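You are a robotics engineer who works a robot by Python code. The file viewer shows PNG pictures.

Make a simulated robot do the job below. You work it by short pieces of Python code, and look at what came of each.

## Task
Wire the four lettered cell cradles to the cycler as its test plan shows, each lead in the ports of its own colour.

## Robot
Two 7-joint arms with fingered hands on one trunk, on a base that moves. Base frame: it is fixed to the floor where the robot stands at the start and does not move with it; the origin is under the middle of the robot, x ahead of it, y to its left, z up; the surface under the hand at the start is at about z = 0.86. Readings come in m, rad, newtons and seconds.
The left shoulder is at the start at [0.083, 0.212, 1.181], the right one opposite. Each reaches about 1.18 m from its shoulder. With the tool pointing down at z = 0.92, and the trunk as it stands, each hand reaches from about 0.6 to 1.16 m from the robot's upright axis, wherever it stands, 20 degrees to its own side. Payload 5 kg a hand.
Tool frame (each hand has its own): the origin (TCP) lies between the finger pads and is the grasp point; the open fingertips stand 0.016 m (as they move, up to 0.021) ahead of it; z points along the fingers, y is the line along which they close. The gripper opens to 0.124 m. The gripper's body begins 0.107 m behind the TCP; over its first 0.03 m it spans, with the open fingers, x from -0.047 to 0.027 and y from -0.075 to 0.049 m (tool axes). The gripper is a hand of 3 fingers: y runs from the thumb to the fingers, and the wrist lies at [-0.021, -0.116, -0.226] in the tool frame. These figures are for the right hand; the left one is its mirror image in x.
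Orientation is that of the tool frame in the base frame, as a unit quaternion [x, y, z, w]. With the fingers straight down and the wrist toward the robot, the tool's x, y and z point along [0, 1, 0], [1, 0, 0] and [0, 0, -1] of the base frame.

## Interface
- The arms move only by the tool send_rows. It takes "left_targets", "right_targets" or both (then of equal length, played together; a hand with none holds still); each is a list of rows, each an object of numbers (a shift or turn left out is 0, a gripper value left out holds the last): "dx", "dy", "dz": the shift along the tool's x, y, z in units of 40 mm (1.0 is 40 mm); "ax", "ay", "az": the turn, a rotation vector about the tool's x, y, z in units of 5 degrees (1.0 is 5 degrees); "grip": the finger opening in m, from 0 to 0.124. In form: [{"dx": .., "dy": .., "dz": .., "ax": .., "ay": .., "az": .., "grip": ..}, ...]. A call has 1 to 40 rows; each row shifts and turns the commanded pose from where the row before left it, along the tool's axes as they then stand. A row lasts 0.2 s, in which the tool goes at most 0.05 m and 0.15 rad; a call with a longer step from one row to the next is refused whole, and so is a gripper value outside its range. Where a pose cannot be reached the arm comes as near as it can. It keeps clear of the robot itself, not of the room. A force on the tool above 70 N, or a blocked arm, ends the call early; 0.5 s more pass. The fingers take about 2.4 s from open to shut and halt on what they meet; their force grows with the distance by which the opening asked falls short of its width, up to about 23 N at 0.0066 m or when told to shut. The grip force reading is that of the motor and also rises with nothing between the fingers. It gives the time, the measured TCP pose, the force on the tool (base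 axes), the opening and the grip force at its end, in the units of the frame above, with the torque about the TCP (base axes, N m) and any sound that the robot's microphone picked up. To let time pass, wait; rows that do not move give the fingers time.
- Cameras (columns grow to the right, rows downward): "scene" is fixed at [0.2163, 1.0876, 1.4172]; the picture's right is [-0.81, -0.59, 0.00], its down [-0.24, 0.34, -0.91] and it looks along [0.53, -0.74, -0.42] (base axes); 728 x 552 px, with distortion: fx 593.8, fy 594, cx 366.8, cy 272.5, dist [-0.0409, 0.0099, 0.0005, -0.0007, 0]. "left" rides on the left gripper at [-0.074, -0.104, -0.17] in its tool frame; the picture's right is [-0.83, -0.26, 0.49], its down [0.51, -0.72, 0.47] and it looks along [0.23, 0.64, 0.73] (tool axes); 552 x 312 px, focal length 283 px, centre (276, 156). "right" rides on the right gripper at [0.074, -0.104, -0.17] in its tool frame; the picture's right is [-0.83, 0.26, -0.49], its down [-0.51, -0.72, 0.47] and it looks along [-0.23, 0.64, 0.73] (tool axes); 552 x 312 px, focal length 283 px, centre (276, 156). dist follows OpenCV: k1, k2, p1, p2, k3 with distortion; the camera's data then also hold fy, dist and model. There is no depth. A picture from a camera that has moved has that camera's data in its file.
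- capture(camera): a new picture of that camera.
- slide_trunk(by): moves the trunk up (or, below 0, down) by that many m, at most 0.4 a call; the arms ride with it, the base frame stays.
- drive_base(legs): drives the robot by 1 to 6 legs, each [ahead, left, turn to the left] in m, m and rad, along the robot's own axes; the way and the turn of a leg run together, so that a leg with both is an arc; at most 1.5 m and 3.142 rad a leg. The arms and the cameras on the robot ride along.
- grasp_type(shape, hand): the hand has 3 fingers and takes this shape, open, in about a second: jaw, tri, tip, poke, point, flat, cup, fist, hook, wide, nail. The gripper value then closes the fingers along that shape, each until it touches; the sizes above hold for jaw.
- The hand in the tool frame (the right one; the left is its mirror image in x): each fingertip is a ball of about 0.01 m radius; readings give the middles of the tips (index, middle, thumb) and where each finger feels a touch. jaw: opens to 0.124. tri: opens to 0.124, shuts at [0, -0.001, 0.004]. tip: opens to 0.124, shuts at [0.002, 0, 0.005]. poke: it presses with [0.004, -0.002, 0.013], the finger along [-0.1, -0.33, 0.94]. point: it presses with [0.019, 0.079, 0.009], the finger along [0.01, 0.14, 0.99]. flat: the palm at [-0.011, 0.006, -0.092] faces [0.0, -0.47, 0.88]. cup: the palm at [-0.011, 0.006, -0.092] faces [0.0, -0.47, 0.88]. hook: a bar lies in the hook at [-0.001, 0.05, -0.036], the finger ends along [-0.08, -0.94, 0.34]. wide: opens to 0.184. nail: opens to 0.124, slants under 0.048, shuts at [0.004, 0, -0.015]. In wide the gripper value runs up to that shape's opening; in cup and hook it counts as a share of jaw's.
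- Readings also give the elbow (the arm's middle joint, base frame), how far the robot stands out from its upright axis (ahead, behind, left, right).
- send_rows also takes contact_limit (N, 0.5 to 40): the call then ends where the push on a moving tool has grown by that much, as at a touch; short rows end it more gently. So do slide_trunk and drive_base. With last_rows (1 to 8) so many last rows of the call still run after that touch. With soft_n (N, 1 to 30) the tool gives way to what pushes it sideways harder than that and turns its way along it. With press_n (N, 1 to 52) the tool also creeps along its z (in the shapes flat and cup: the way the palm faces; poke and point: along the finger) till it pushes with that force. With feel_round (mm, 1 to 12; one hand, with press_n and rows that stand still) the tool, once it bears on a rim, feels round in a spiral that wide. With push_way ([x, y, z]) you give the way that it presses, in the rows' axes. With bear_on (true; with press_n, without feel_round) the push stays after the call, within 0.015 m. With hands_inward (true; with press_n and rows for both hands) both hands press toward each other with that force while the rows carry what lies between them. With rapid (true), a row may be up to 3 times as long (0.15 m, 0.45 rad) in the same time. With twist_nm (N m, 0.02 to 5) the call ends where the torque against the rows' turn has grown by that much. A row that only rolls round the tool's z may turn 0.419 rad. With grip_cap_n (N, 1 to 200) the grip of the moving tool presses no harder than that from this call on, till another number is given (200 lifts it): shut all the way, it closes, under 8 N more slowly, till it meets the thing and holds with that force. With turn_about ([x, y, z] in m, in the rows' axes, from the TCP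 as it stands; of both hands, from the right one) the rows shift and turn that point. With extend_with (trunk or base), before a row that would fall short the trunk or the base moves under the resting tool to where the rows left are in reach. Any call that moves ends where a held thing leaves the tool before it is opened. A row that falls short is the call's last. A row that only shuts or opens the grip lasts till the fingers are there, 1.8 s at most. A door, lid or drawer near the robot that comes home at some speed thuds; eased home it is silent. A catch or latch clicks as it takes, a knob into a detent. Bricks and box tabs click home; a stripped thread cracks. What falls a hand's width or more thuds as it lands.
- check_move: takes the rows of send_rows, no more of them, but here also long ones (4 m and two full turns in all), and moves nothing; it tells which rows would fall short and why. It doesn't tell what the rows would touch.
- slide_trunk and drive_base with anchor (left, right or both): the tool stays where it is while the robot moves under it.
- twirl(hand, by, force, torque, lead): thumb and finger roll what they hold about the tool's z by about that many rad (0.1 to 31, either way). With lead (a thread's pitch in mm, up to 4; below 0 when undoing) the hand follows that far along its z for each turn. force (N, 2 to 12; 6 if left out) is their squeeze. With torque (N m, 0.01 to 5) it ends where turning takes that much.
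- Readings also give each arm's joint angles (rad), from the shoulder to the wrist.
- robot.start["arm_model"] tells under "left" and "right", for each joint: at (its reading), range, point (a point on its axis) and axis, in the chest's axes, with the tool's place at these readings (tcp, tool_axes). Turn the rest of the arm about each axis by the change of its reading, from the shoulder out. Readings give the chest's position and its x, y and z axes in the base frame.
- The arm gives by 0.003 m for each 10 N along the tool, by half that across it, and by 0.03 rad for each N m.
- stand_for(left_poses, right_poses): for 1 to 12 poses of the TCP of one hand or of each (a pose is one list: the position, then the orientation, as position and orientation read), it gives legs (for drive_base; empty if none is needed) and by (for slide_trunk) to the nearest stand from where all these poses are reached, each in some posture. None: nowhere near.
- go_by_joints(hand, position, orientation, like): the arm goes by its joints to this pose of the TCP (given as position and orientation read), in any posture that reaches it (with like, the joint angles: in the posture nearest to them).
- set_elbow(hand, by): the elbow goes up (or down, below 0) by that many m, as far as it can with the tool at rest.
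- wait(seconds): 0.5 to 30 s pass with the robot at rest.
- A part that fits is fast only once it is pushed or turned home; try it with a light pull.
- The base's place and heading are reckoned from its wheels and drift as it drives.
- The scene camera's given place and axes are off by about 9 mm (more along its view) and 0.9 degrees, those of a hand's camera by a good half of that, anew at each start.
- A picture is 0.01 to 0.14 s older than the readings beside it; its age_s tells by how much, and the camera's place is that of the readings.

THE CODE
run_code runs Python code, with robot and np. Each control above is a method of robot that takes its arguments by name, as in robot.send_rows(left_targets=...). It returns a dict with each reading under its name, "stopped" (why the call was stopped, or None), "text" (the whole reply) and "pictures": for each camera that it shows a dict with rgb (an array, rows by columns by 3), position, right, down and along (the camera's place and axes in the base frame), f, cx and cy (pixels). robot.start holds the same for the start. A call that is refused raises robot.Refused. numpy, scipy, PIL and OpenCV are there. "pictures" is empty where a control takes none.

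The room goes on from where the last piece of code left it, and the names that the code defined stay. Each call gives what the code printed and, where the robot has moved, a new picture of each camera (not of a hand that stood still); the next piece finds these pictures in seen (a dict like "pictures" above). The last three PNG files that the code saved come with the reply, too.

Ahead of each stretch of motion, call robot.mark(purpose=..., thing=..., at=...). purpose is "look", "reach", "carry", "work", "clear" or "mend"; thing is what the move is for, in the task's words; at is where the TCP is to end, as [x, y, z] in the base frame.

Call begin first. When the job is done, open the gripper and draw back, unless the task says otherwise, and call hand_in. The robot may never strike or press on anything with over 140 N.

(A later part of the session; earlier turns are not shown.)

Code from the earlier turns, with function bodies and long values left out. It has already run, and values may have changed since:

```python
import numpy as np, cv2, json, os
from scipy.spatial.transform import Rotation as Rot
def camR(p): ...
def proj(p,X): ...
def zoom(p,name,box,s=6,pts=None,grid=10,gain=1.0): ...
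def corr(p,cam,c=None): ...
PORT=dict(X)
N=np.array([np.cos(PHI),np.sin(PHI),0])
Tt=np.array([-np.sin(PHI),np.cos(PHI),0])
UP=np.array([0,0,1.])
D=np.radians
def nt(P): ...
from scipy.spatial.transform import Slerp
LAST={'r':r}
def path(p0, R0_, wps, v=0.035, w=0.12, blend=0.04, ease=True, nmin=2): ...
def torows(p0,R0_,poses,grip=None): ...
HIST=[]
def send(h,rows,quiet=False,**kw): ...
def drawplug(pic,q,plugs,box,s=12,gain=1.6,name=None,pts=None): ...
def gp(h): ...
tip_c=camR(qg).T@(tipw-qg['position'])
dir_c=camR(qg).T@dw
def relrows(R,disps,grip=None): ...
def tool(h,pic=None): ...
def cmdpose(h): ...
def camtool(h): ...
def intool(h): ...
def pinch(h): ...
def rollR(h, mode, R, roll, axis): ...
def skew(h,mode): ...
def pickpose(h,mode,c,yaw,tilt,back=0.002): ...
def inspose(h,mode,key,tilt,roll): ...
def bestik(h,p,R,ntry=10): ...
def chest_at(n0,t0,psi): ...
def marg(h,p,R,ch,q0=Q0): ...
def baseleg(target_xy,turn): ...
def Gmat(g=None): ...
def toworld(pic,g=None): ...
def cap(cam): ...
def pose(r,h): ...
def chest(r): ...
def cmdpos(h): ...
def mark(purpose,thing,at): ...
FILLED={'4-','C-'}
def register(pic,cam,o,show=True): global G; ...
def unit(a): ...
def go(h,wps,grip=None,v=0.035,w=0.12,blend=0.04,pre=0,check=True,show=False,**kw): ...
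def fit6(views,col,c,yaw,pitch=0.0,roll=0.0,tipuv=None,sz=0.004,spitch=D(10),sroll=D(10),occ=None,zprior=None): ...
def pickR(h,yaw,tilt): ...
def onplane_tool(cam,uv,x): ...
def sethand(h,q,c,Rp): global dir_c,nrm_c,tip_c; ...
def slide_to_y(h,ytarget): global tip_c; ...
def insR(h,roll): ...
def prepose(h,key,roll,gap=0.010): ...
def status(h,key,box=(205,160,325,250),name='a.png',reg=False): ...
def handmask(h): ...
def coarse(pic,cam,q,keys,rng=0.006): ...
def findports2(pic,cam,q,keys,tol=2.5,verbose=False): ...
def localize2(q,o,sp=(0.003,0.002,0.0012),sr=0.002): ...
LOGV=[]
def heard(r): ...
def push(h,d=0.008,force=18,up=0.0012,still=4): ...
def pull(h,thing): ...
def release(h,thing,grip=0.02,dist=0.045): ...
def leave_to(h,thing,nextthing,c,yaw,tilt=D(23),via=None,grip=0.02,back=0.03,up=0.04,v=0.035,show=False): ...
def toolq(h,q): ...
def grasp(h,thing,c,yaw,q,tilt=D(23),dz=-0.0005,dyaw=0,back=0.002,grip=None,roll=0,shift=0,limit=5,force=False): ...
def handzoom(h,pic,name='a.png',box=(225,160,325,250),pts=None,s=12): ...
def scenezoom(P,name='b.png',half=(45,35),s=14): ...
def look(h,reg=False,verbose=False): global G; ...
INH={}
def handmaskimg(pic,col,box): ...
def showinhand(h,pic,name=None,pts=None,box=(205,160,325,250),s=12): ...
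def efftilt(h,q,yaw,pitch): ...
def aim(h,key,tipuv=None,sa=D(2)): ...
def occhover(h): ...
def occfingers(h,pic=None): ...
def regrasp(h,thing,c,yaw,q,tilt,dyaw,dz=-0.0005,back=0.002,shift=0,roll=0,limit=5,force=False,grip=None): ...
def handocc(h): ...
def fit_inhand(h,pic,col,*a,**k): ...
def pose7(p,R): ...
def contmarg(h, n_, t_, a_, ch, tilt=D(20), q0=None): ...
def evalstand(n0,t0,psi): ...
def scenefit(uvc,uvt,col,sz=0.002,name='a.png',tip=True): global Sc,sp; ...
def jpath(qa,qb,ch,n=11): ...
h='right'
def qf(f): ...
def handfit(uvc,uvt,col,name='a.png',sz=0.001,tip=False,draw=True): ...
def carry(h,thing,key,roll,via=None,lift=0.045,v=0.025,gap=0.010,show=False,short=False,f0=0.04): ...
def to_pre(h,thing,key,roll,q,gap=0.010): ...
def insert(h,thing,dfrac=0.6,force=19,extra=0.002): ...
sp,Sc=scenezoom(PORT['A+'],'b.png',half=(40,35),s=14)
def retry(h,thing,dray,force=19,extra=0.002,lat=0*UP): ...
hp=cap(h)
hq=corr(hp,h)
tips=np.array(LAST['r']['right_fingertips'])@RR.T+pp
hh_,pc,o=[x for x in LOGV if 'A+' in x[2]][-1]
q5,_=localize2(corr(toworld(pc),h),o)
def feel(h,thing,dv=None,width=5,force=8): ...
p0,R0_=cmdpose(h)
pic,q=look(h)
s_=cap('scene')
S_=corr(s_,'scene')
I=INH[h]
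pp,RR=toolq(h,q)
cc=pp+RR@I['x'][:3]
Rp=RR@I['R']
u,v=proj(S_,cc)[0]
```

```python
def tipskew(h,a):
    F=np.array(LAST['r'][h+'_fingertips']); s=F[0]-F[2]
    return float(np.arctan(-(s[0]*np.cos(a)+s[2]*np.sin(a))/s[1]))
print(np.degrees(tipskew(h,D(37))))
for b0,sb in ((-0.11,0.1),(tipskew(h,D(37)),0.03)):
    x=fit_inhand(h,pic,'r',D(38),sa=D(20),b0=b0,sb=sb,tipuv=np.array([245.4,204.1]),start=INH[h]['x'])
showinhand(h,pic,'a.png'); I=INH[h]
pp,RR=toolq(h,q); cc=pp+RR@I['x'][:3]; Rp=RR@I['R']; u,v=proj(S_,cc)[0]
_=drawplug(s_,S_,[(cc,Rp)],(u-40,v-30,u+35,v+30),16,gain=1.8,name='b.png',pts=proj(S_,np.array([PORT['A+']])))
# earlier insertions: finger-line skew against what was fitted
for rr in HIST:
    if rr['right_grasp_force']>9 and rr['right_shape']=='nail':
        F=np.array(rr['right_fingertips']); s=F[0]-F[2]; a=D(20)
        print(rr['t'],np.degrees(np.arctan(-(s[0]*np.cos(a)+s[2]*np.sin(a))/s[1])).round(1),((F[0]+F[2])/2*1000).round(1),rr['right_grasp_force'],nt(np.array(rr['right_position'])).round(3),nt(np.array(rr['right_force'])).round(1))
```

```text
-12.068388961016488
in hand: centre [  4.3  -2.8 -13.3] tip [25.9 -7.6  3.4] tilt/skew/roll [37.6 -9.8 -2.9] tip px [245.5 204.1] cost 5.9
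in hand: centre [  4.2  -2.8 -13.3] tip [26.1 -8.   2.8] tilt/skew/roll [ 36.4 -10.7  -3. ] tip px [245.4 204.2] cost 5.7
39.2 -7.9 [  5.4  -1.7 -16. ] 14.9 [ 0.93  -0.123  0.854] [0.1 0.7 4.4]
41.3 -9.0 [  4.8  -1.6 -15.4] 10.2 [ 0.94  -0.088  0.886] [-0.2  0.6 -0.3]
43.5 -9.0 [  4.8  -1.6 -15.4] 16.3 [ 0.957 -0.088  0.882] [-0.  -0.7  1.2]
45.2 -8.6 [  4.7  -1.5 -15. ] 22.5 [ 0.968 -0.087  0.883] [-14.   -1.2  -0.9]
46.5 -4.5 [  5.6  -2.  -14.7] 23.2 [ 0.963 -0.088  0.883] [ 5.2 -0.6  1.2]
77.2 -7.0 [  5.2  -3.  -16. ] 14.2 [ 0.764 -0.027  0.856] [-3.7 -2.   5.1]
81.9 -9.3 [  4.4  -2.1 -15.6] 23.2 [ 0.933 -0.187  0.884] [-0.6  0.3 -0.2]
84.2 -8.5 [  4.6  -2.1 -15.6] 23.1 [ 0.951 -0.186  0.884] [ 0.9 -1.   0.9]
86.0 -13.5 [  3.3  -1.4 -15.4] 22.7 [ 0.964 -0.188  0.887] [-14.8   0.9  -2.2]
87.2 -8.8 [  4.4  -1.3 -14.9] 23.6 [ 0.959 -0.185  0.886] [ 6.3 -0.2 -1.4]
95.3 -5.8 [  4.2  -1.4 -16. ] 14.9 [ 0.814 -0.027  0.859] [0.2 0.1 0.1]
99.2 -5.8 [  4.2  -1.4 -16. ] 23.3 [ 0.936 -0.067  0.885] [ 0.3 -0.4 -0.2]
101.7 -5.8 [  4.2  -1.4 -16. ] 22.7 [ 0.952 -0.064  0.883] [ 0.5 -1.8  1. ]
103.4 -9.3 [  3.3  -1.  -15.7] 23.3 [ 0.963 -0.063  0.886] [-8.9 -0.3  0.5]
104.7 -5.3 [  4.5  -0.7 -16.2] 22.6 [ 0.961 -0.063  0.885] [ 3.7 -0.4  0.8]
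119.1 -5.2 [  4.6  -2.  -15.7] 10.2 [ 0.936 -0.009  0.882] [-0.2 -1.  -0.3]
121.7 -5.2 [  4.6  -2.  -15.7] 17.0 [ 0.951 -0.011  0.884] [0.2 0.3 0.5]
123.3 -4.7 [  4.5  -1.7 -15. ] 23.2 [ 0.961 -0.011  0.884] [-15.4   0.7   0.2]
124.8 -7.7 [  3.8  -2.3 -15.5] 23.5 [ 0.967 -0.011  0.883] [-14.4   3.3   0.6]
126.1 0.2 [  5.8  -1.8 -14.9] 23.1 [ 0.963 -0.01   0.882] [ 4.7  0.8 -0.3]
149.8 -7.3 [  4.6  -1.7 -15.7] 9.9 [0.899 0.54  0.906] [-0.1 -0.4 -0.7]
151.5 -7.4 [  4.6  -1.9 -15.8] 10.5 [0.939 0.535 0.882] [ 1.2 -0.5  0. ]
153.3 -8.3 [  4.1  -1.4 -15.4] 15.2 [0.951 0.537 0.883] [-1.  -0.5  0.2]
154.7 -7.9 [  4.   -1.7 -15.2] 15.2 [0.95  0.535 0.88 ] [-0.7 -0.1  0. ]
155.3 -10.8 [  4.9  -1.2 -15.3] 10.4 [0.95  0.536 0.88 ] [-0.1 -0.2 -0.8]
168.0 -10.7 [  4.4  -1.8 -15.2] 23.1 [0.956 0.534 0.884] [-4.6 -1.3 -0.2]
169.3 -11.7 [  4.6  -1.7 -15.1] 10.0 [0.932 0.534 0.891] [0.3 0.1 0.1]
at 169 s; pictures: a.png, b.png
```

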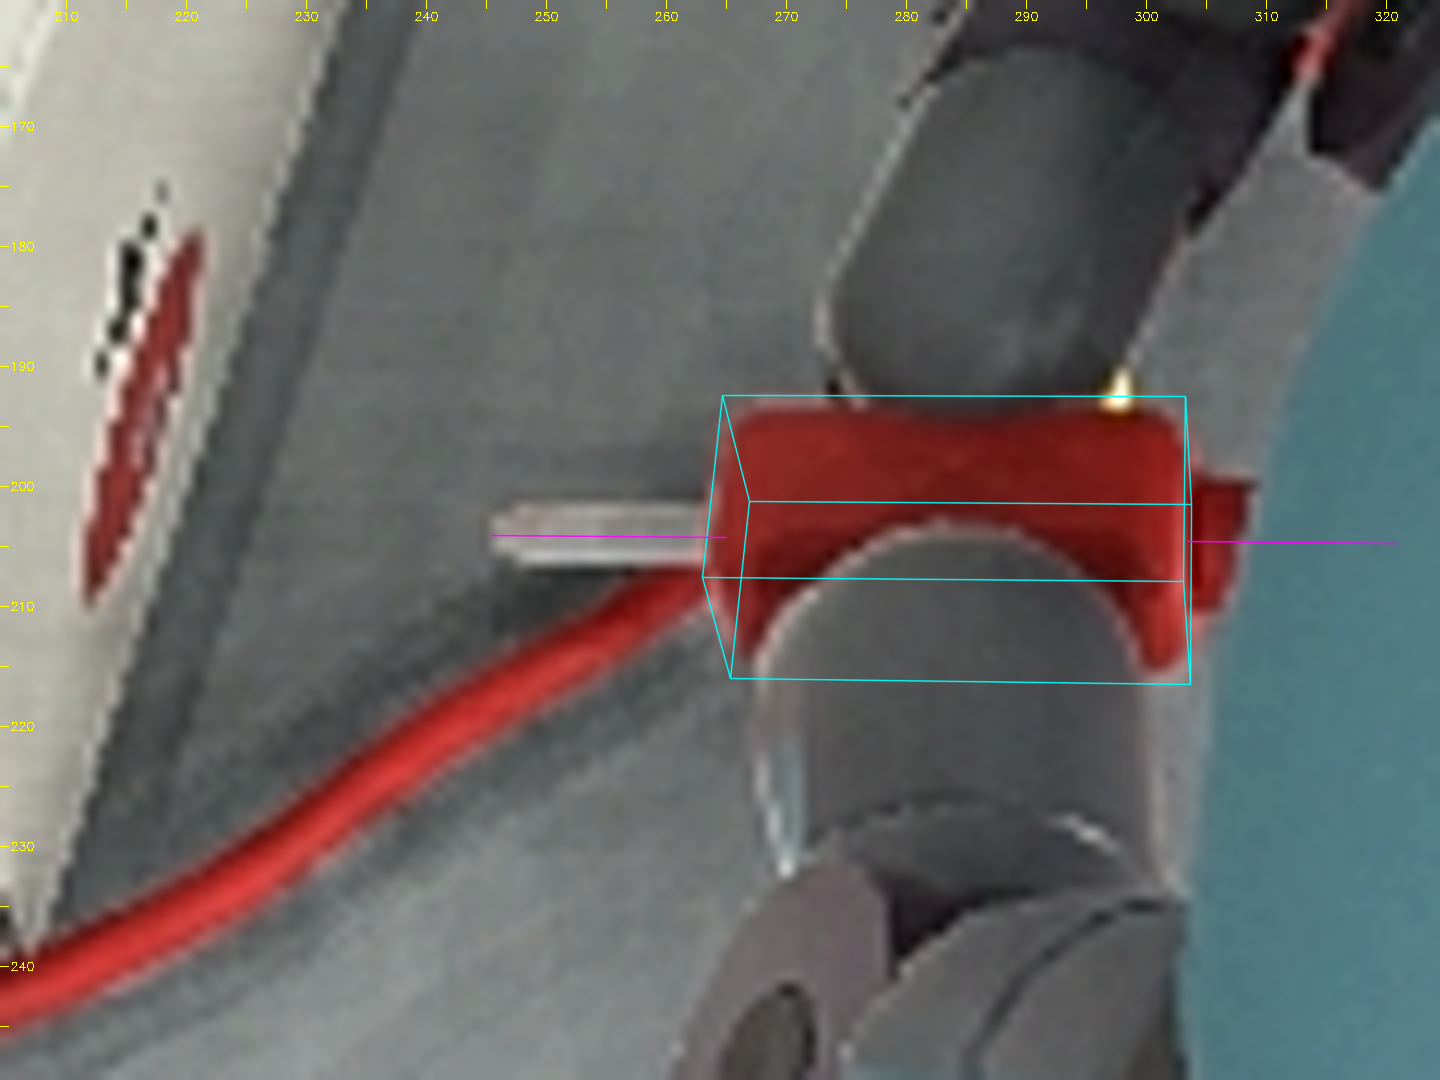

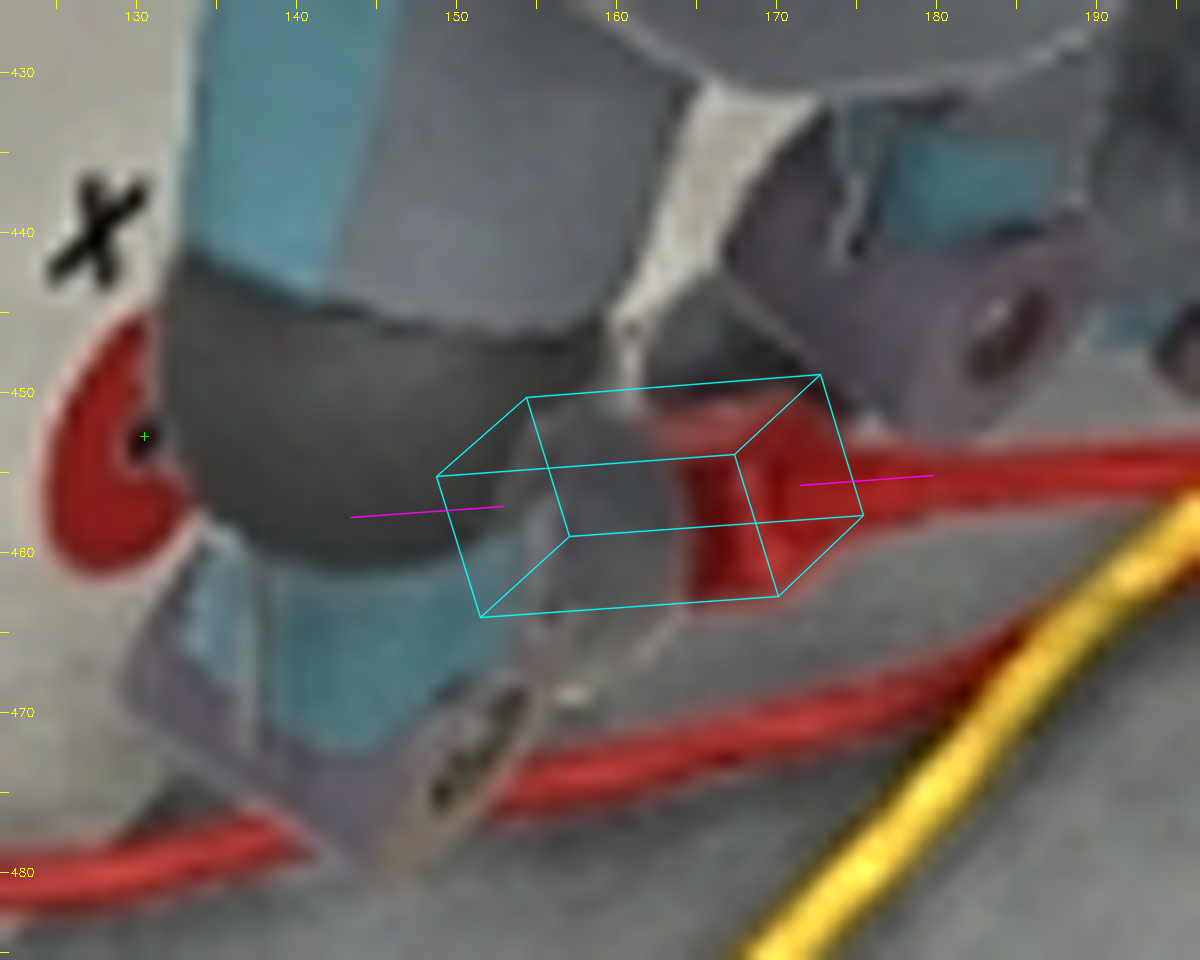

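```python
def aim(h,key,tipuv=None,sa=D(4),sb=0.03,scene=True,box=(205,160,325,250)):
    global sp,Sc
    pic,q2=look(h); I=INH[h]; a=I['x'][3]*50
    fit_inhand(h,pic,I['col'],a,sa=sa,b0=tipskew(h,a)+D(0.7),sb=sb,start=I['x'],tipuv=None if tipuv is None else np.array(tipuv,float))
    tw=q2['position']+camR(q2)@tip_c; e=PORT[key]-tw
    print('port-tip mm',(nt(e)*1000).round(1),'dir',nt(camR(q2)@dir_c).round(3),'finger skew',np.degrees(tipskew(h,a)).round(1))
    showinhand(h,pic,'a.png',pts=proj(q2,np.array([PORT[key],tw+(e@N)*N])),box=box)
    pp,RR=toolq(h,q2); LAST['aim']=(key,e,(pp,RR))
    if scene:
        sp=cap('scene'); Sc=corr(sp,'scene'); I=INH[h]; cc=pp+RR@I['x'][:3]; u,v=proj(Sc,cc)[0]
        drawplug(sp,Sc,[(cc,RR@I['R'])],(u-36,v-26,u+28,v+22),14,gain=1.8,name='b.png',pts=proj(Sc,np.array([PORT[key]])))
    return pic,q2,e
pre,Ri=prepose(h,'A+',D(10),0.007); p0,R0_=toolq(h,q)
mark('carry','red lead plug to A plus',pre+0.021*N)
r=send(h,torows(p0,R0_,path(p0,R0_,[(pre,Ri)],v=0.012,w=0.1)))
pic,q,e=aim(h,'A+',tipuv=(245.4,204.1))
```

```text
t 171.1 stop: None | ntz [0.9489 0.5473 0.8817] F ntz [ 0.7 -0.2 -0.4] M [0.0, 0.02, 0.03] w 0.0064 gf 10.0
   q [2.224, -0.031, -1.934, 1.421, -1.909, 1.747, 0.234] elbow [0.69 0.25 1.22] tips [[0.0062, 0.0118, -0.0144], [-0.0117, -0.0014, -0.0706], [0.0022, -0.0154, -0.0168]]
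   > right_touch: [[0.0051, 0.0053, -0.0136], -, [0.0037, -0.0069, -0.0158]]
   > right joints allow a turn about the tool's z of: [3.665, -1.92]
ports ['A+', 'A-', 'AT', 'B+', 'B-'] cam corr ntz [ 1.5 -0.9  0.4] rot [-0.6 -0.2  2. ] rms 0.11
in hand: centre [  4.2  -2.9 -13.7] tip [26.1 -8.   2.5] tilt/skew/roll [ 36.5 -10.7   1.3] tip px [245.6 204.1] cost 13.2
port-tip mm [ 5.9 -1.   0.3] dir [ 1.     0.002 -0.005] finger skew -9.7
at 171 s; pictures: scene, right, a.png, b.png
```

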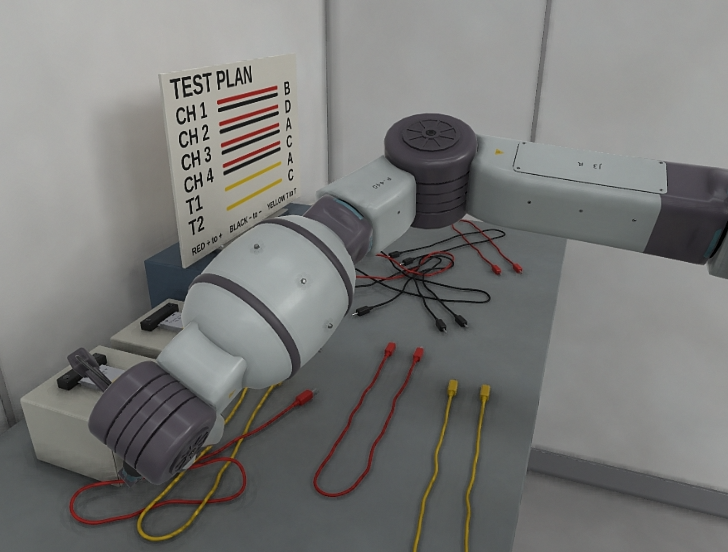

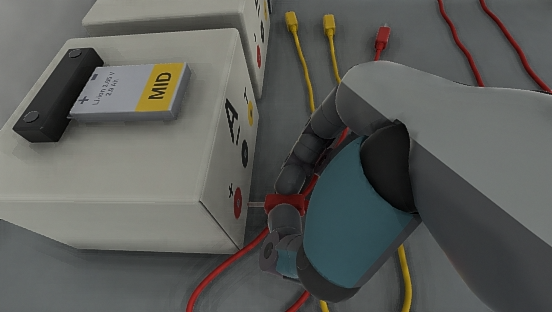

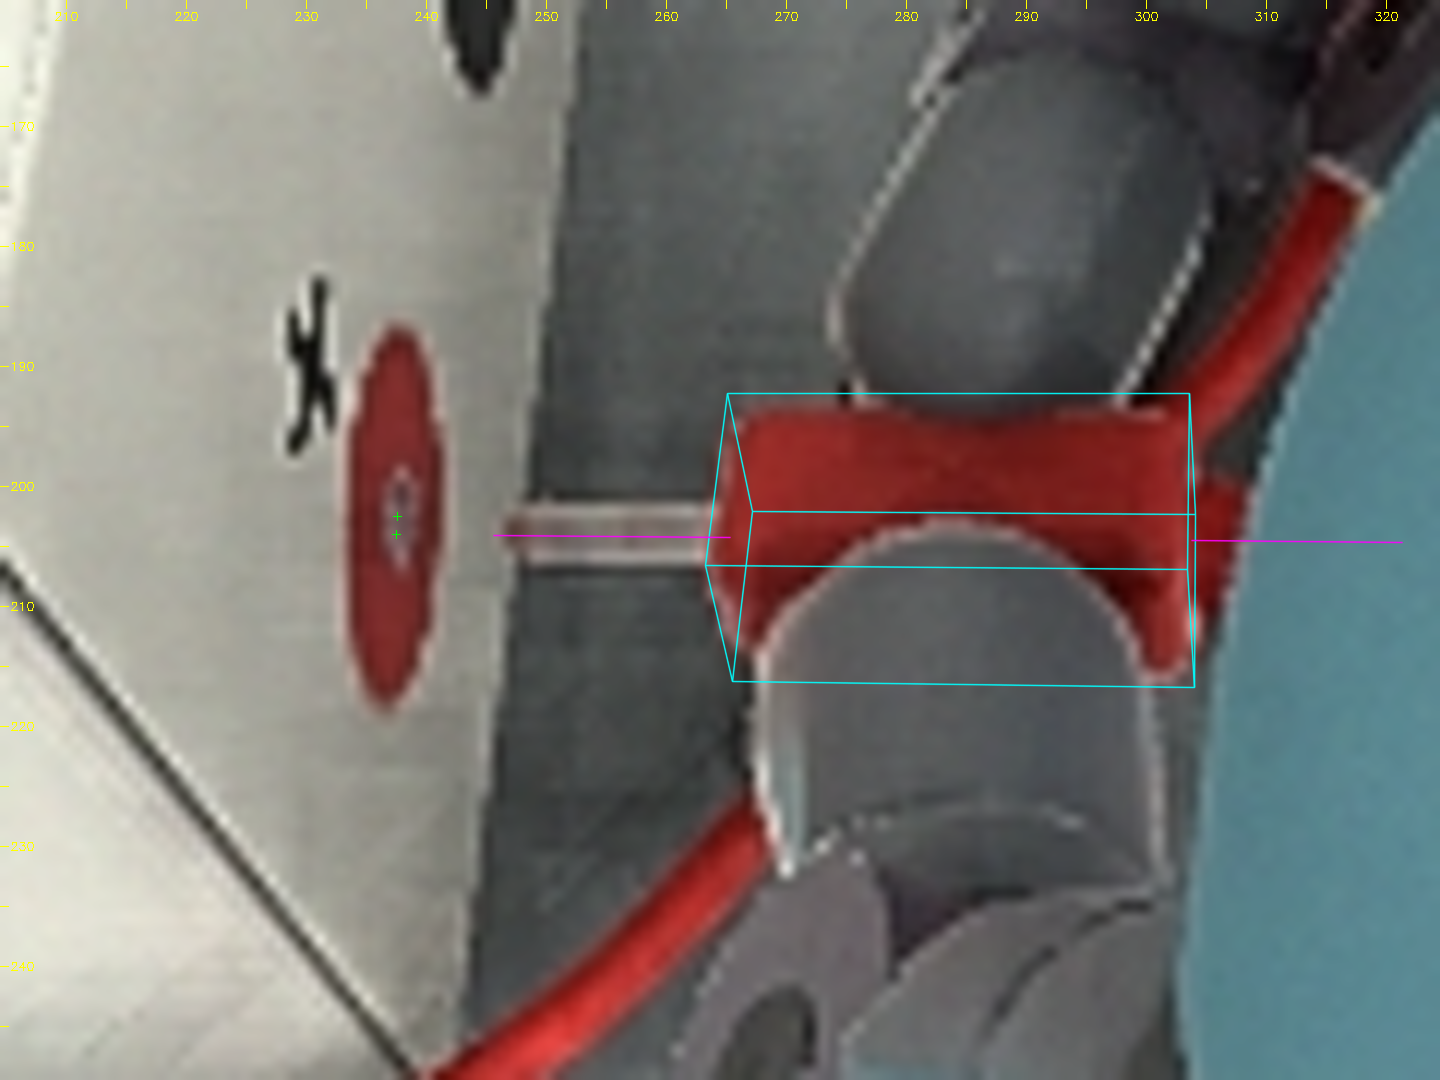

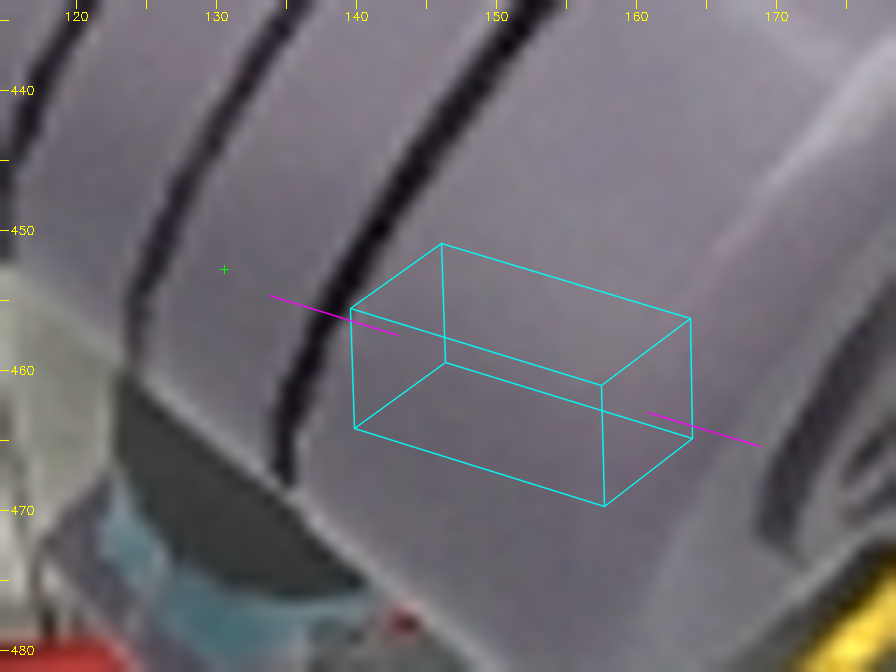

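```python
ok=insert(h,'red lead plug into A plus'); print(ok)
_=status(h,'A+')
```

```text
ports ['A-', 'AT', 'B+', 'B-'] cam corr ntz [-0.8 -2.   0.7] rot [-1.2  0.   0.6] rms 0.2
slide in: stopped tip past port mm: reading [ 1.6  0.4 -1.5] cmd [ 0.7 -0.3  0. ] seen [-0.2 -0.5 -1.1] F [-1.2 -0.1  0.3] []
not in
False
ports ['A-', 'AT', 'B+', 'B-'] cam corr ntz [-0.6 -1.5  0.6] rot [-1.1 -0.   0.6] rms 0.2
tip-port mm [-0.2 -0.6 -1.1] dir [ 1.     0.003 -0.003]
at 173 s; pictures: scene, right, b.png, a.png
```

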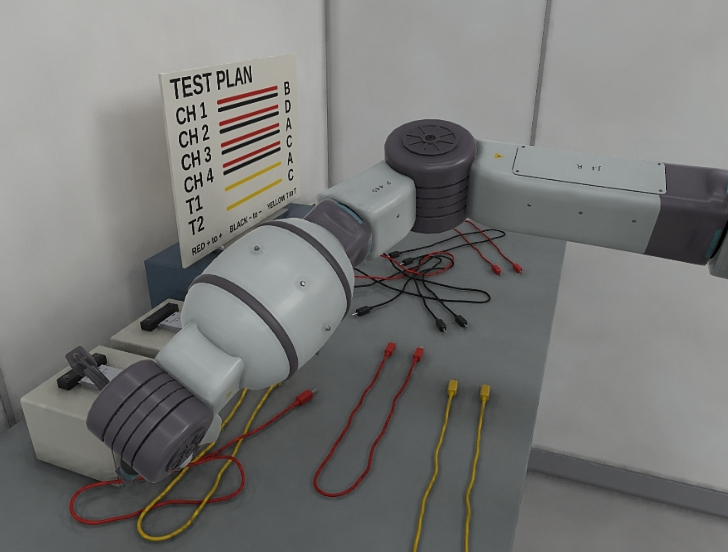

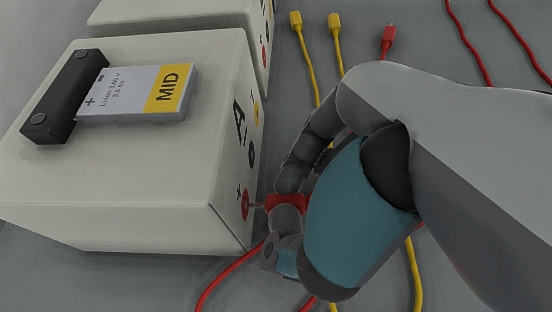

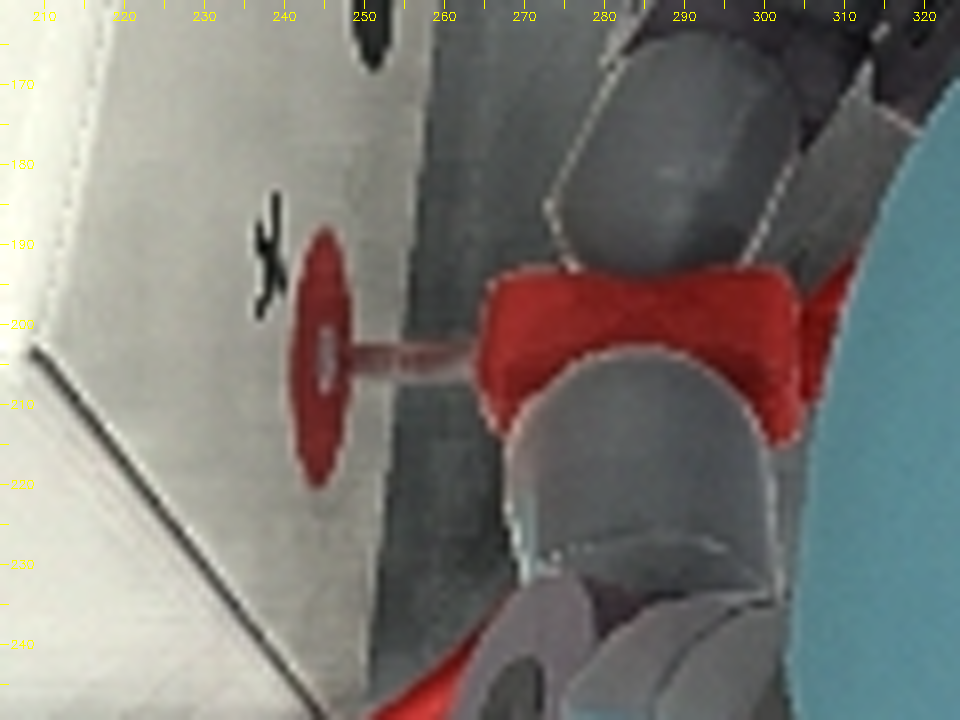

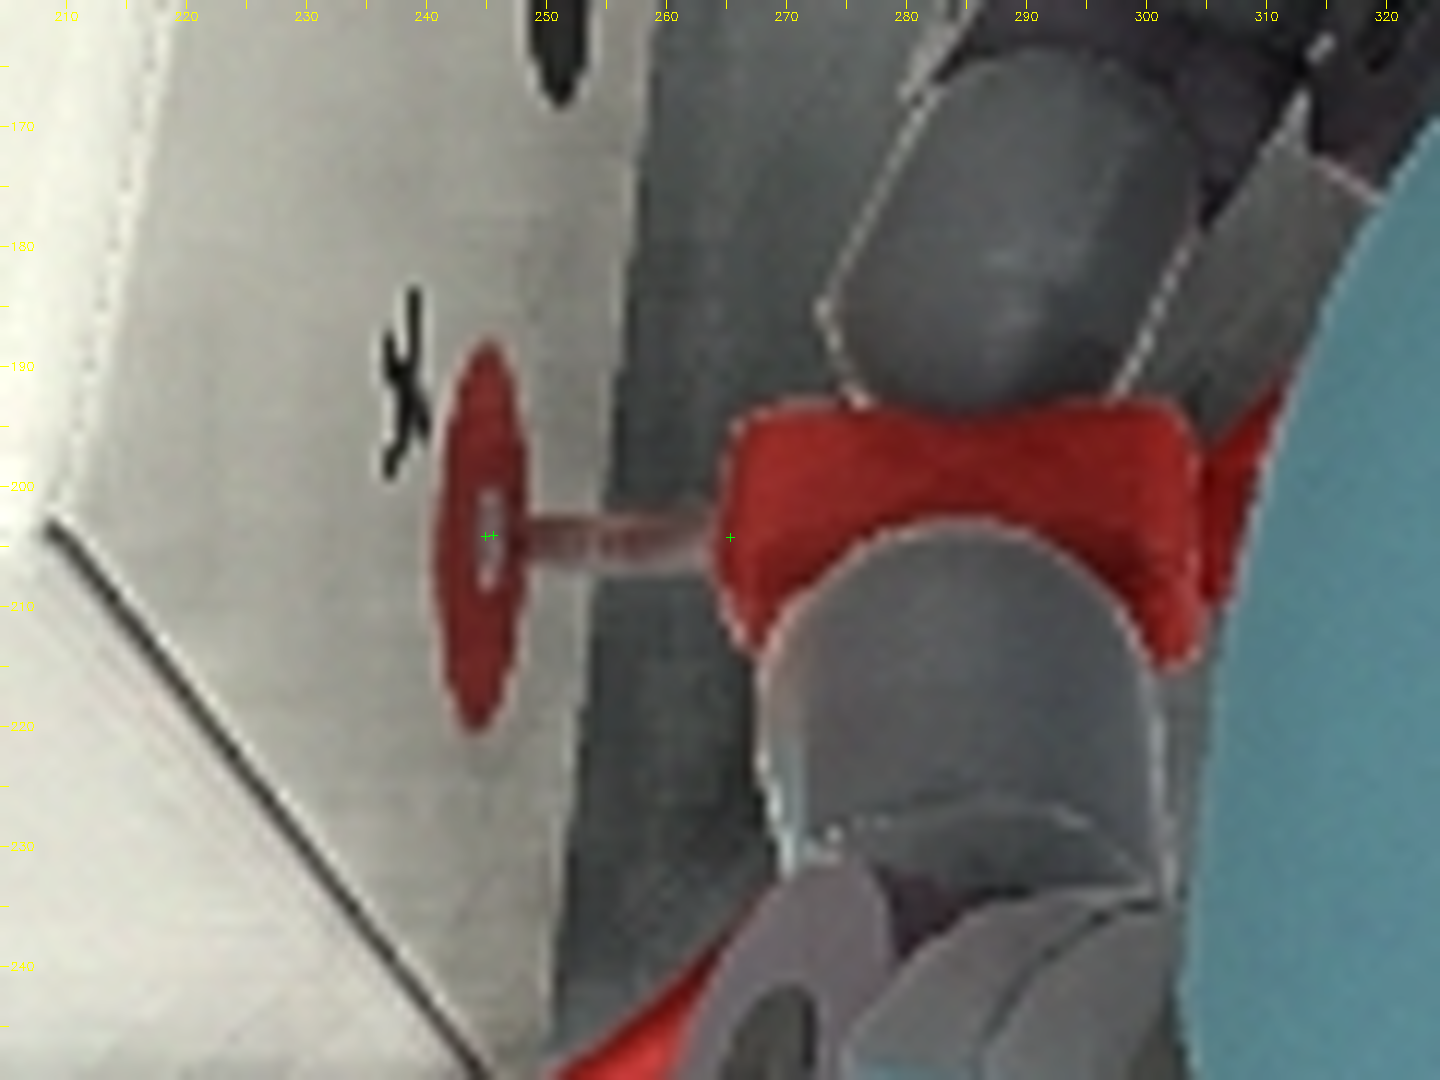

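```python
ok=retry(h,'red lead plug into A plus',-0.0025); print(ok)
_=status(h,'A+')
```

```text
ports ['A-', 'AT', 'B+', 'B-'] cam corr ntz [-0.4 -1.2  0.6] rot [-1.  -0.   0.6] rms 0.21
shift ntz mm [-0.   1.   2.3]
slide in: stopped moved [ 0.1 -1.4  3.3] F [-1.6 -1.2 -0.5]
not in
False
ports ['A-', 'AT', 'B+', 'B-'] cam corr ntz [ 0.2  1.2 -0. ] rot [-0.2 -0.   0.7] rms 0.27
tip-port mm [0.4 0.3 1.6] dir [ 1.     0.002 -0.002]
at 174 s; pictures: scene, b.png, a.png
```

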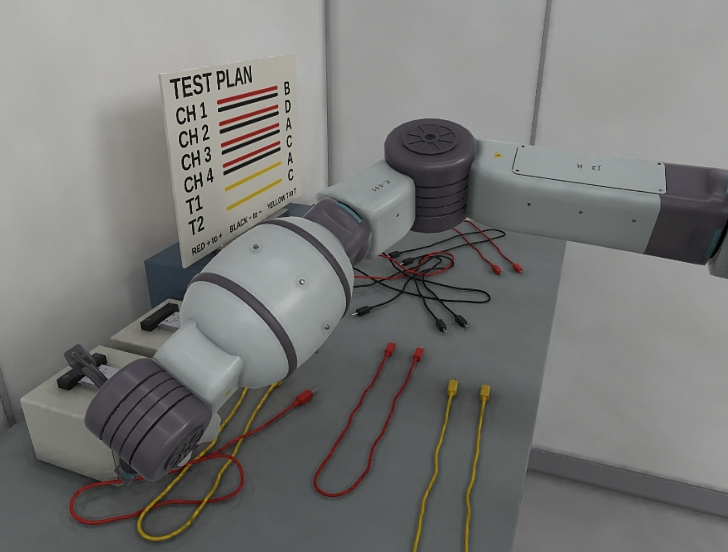

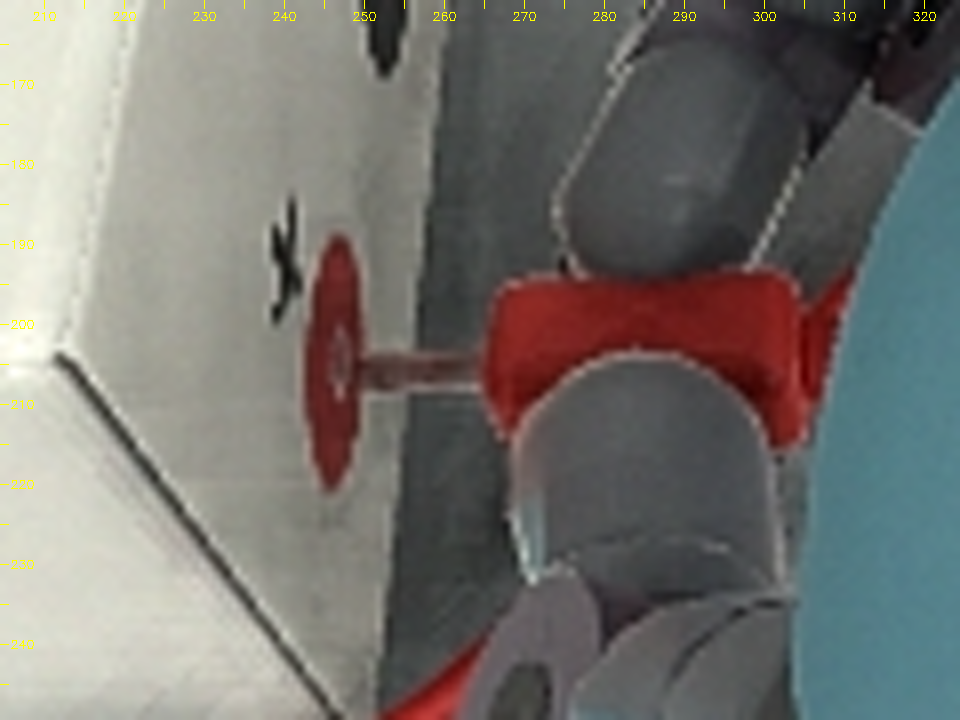

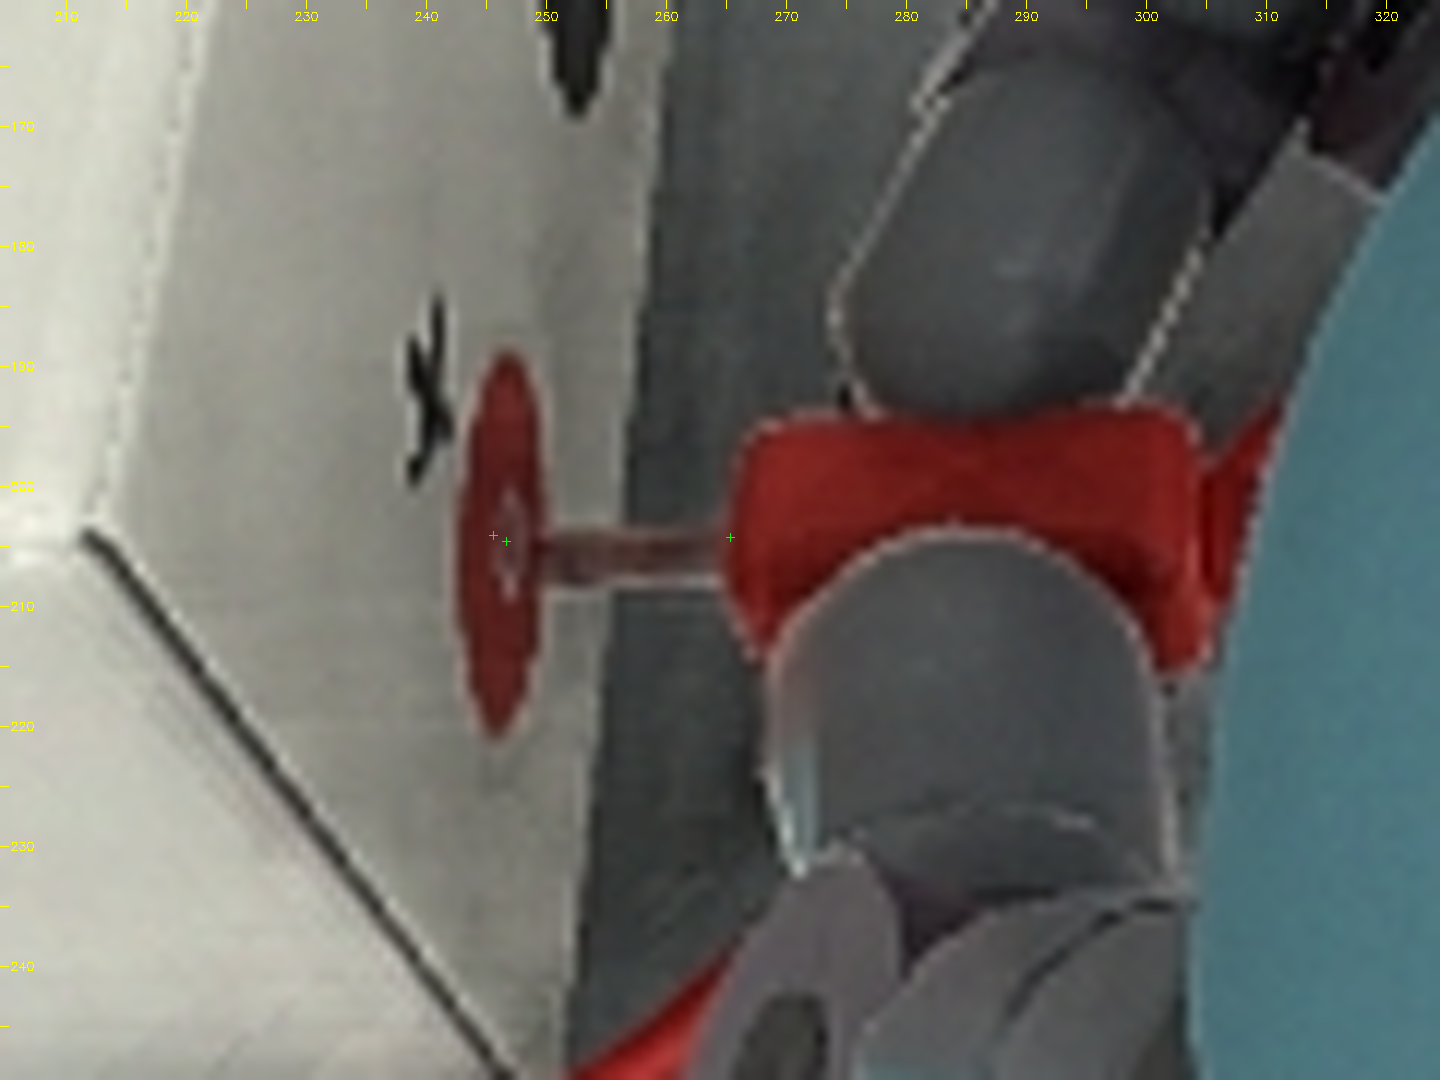

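```python
pp,RR=tool(h); pin_=pp+RR@pinch(h)
R1_=Rot.from_rotvec(-D(5)*Tt).as_matrix()@RR
print('pin dir after',nt(R1_@intool(h)[1]).round(3))
pA_=pp-0.004*N; pB_=pin_-0.004*N-R1_@pinch(h)
mark('mend','red lead plug for A plus, pin too low',pB_)
r=send(h,torows(pp,RR,[(pp-0.002*N,RR),(pA_,RR),((pA_+pB_)/2,Slerp([0,1],Rot.from_matrix([RR,R1_]))(0.5).as_matrix()),(pB_,R1_)]))
pic,q,tw=status(h,'A+')
```

```text
pin dir after [0.996 0.002 0.086]
t 175.5 stop: None | ntz [0.9544 0.5452 0.8842] F ntz [-0.2  0.3 -0.7] M [-0.02, 0.0, -0.04] w 0.0062 gf 10.7
   q [2.204, -0.026, -1.936, 1.452, -1.995, 1.756, 0.309] elbow [0.69 0.25 1.21] tips [[0.0062, 0.0118, -0.0144], [-0.0117, -0.0014, -0.0706], [0.0022, -0.0154, -0.0168]]
   > right_touch: [[0.0037, 0.006, -0.0127], -, [0.0019, -0.0071, -0.0153]]
   > right joints allow a turn about the tool's z of: [3.491, -1.92]
ports ['A+', 'A-', 'AT', 'B+', 'B-'] cam corr ntz [ 0.9 -0.5 -0.2] rot [ 0.2 -0.   1.1] rms 0.12
tip-port mm [-3.9 -0.6  3.9] dir [ 0.996 -0.005  0.086]
at 176 s; pictures: scene, right, a.png
```

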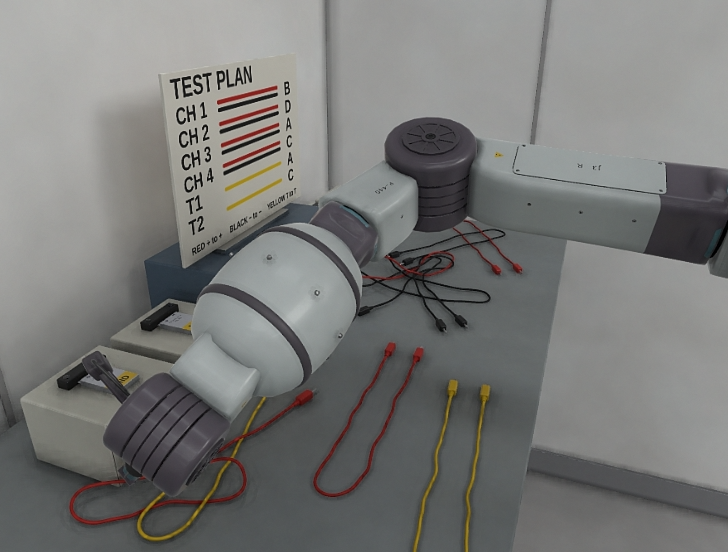

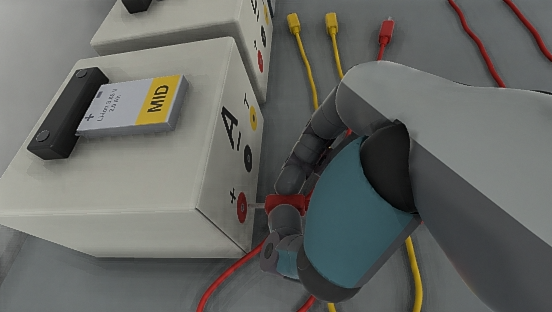

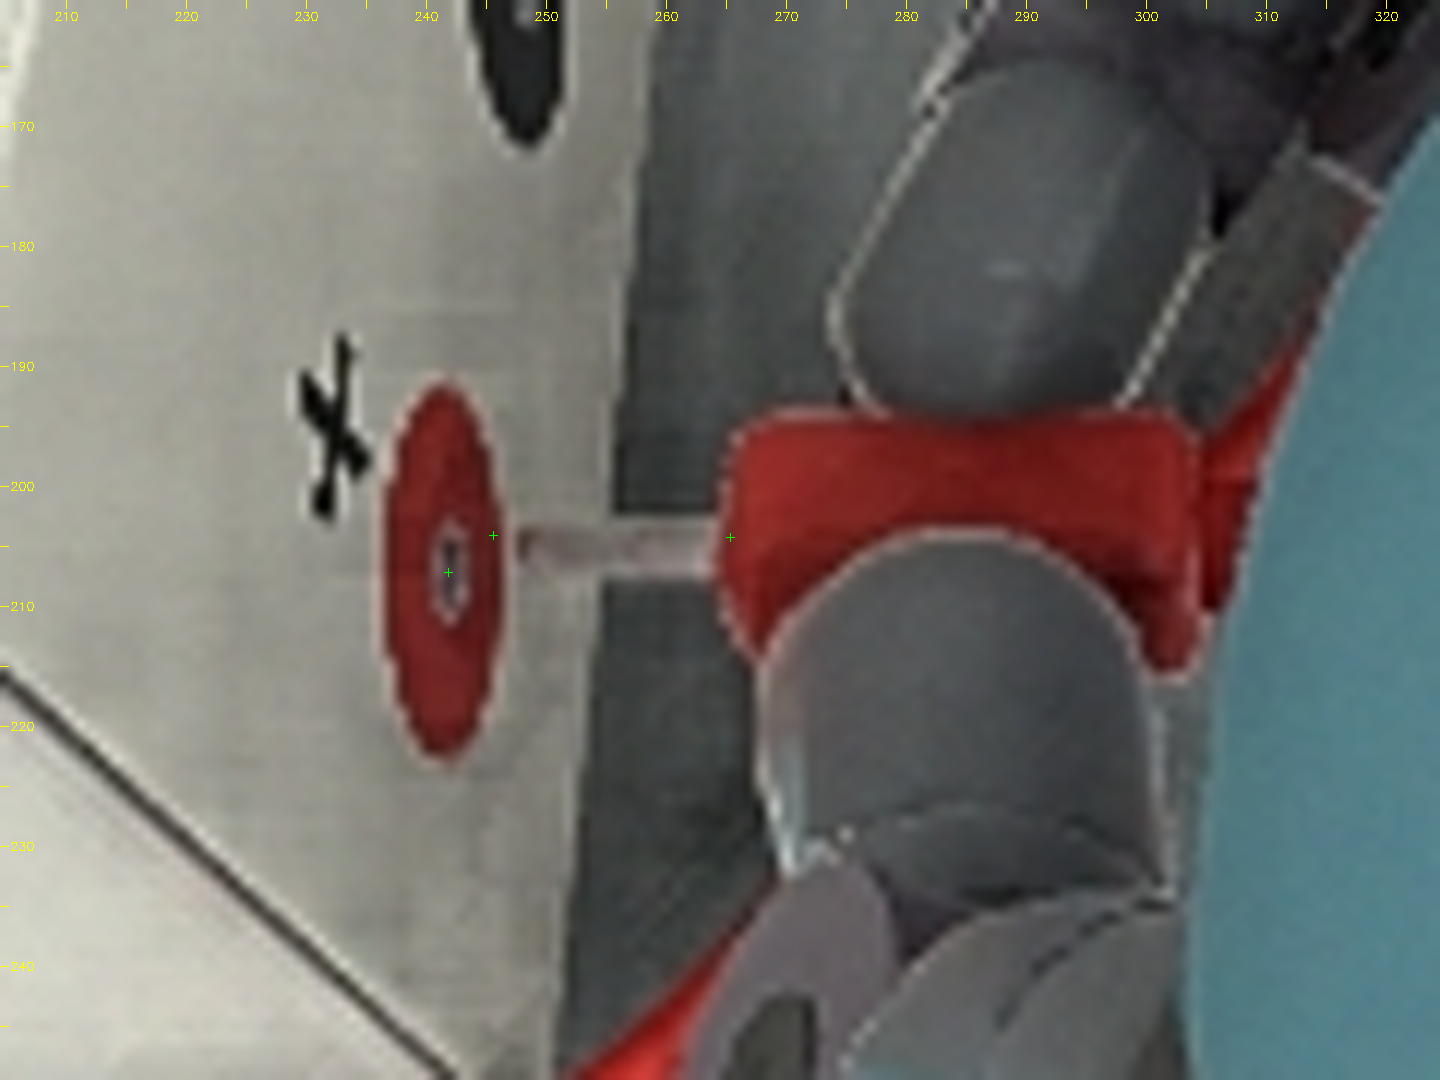

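```python
fit_inhand(h,pic,'r',D(39),sa=D(5),b0=-0.18,sb=0.03,tipuv=np.array([246.3,205.2]),start=INH[h]['x'])
tw=q['position']+camR(q)@tip_c; print('model tip-port',(nt(tw-PORT['A+'])*1000).round(1),'dir',nt(camR(q)@dir_c).round(3))
def slidein(h,thing,dv,gap,force=19,extra=0.002,limit=3):
    key=LAST['aim'][0]; pp,RR=tool(h); pic,q=look(h); t0=q['position']+camR(q)@tip_c
    mark('work',thing,pp+dv+(gap+0.014)*N)
    k=int(np.ceil((gap+0.008)/0.0018))
    r=send(h,relrows(RR,[dv,0*UP]+[(gap+0.008)/k*N]*k+[0*UP]),contact_limit=limit,quiet=True)
    pic,q=look(h); t1=q['position']+camR(q)@tip_c; dep=((t1-t0)@N-gap)*1000
    print('slide in:',r['stopped'] and 'stopped','moved',(nt(t1-t0)*1000).round(1),'tip-port',(nt(t1-PORT[key])*1000).round(1),'F',nt(r[h+'_force']).round(1))
    handzoom(h,pic,'b.png',box=(205,160,325,250),s=8)
    if dep<3: print('not in'); return False
    r=push(h,d=max(0.0135-dep/1000,0.002)+extra,force=force,up=0.0006,still=3)
    if not heard(r): return False
    r=pull(h,thing); FILLED.add(key); return True
ok=slidein(h,'red lead plug into A plus',0.0011*Tt-0.0007*UP,0.004); print(ok)
_=status(h,'A+')
```

```text
in hand: centre [  3.6  -2.9 -13.4] tip [25.  -8.   3.4] tilt/skew/roll [ 38.1 -10.8  -1.4] tip px [246.4 205.2] cost 3.5
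model tip-port [-4.2 -0.3  2.5] dir [0.998 0.    0.06 ]
ports ['A+', 'A-', 'AT', 'B+', 'B-'] cam corr ntz [ 0.7 -0.4 -0.2] rot [ 0.2 -0.   1.1] rms 0.11
ports ['A-', 'AT', 'B+', 'B-'] cam corr ntz [ 0.9 -0.  -0.8] rot [0.7 0.  0.6] rms 0.06
slide in: stopped moved [ 5.   0.5 -0.7] tip-port [0.9 0.2 1.8] F [ 0.   0.5 -0.8]
not in
False
ports ['A-', 'AT', 'B+', 'B-'] cam corr ntz [ 0.7 -0.  -0.8] rot [0.6 0.1 0.6] rms 0.05
tip-port mm [0.9 0.1 1.7] dir [ 0.998 -0.     0.059]
at 177 s; pictures: scene, right, b.png, a.png
```

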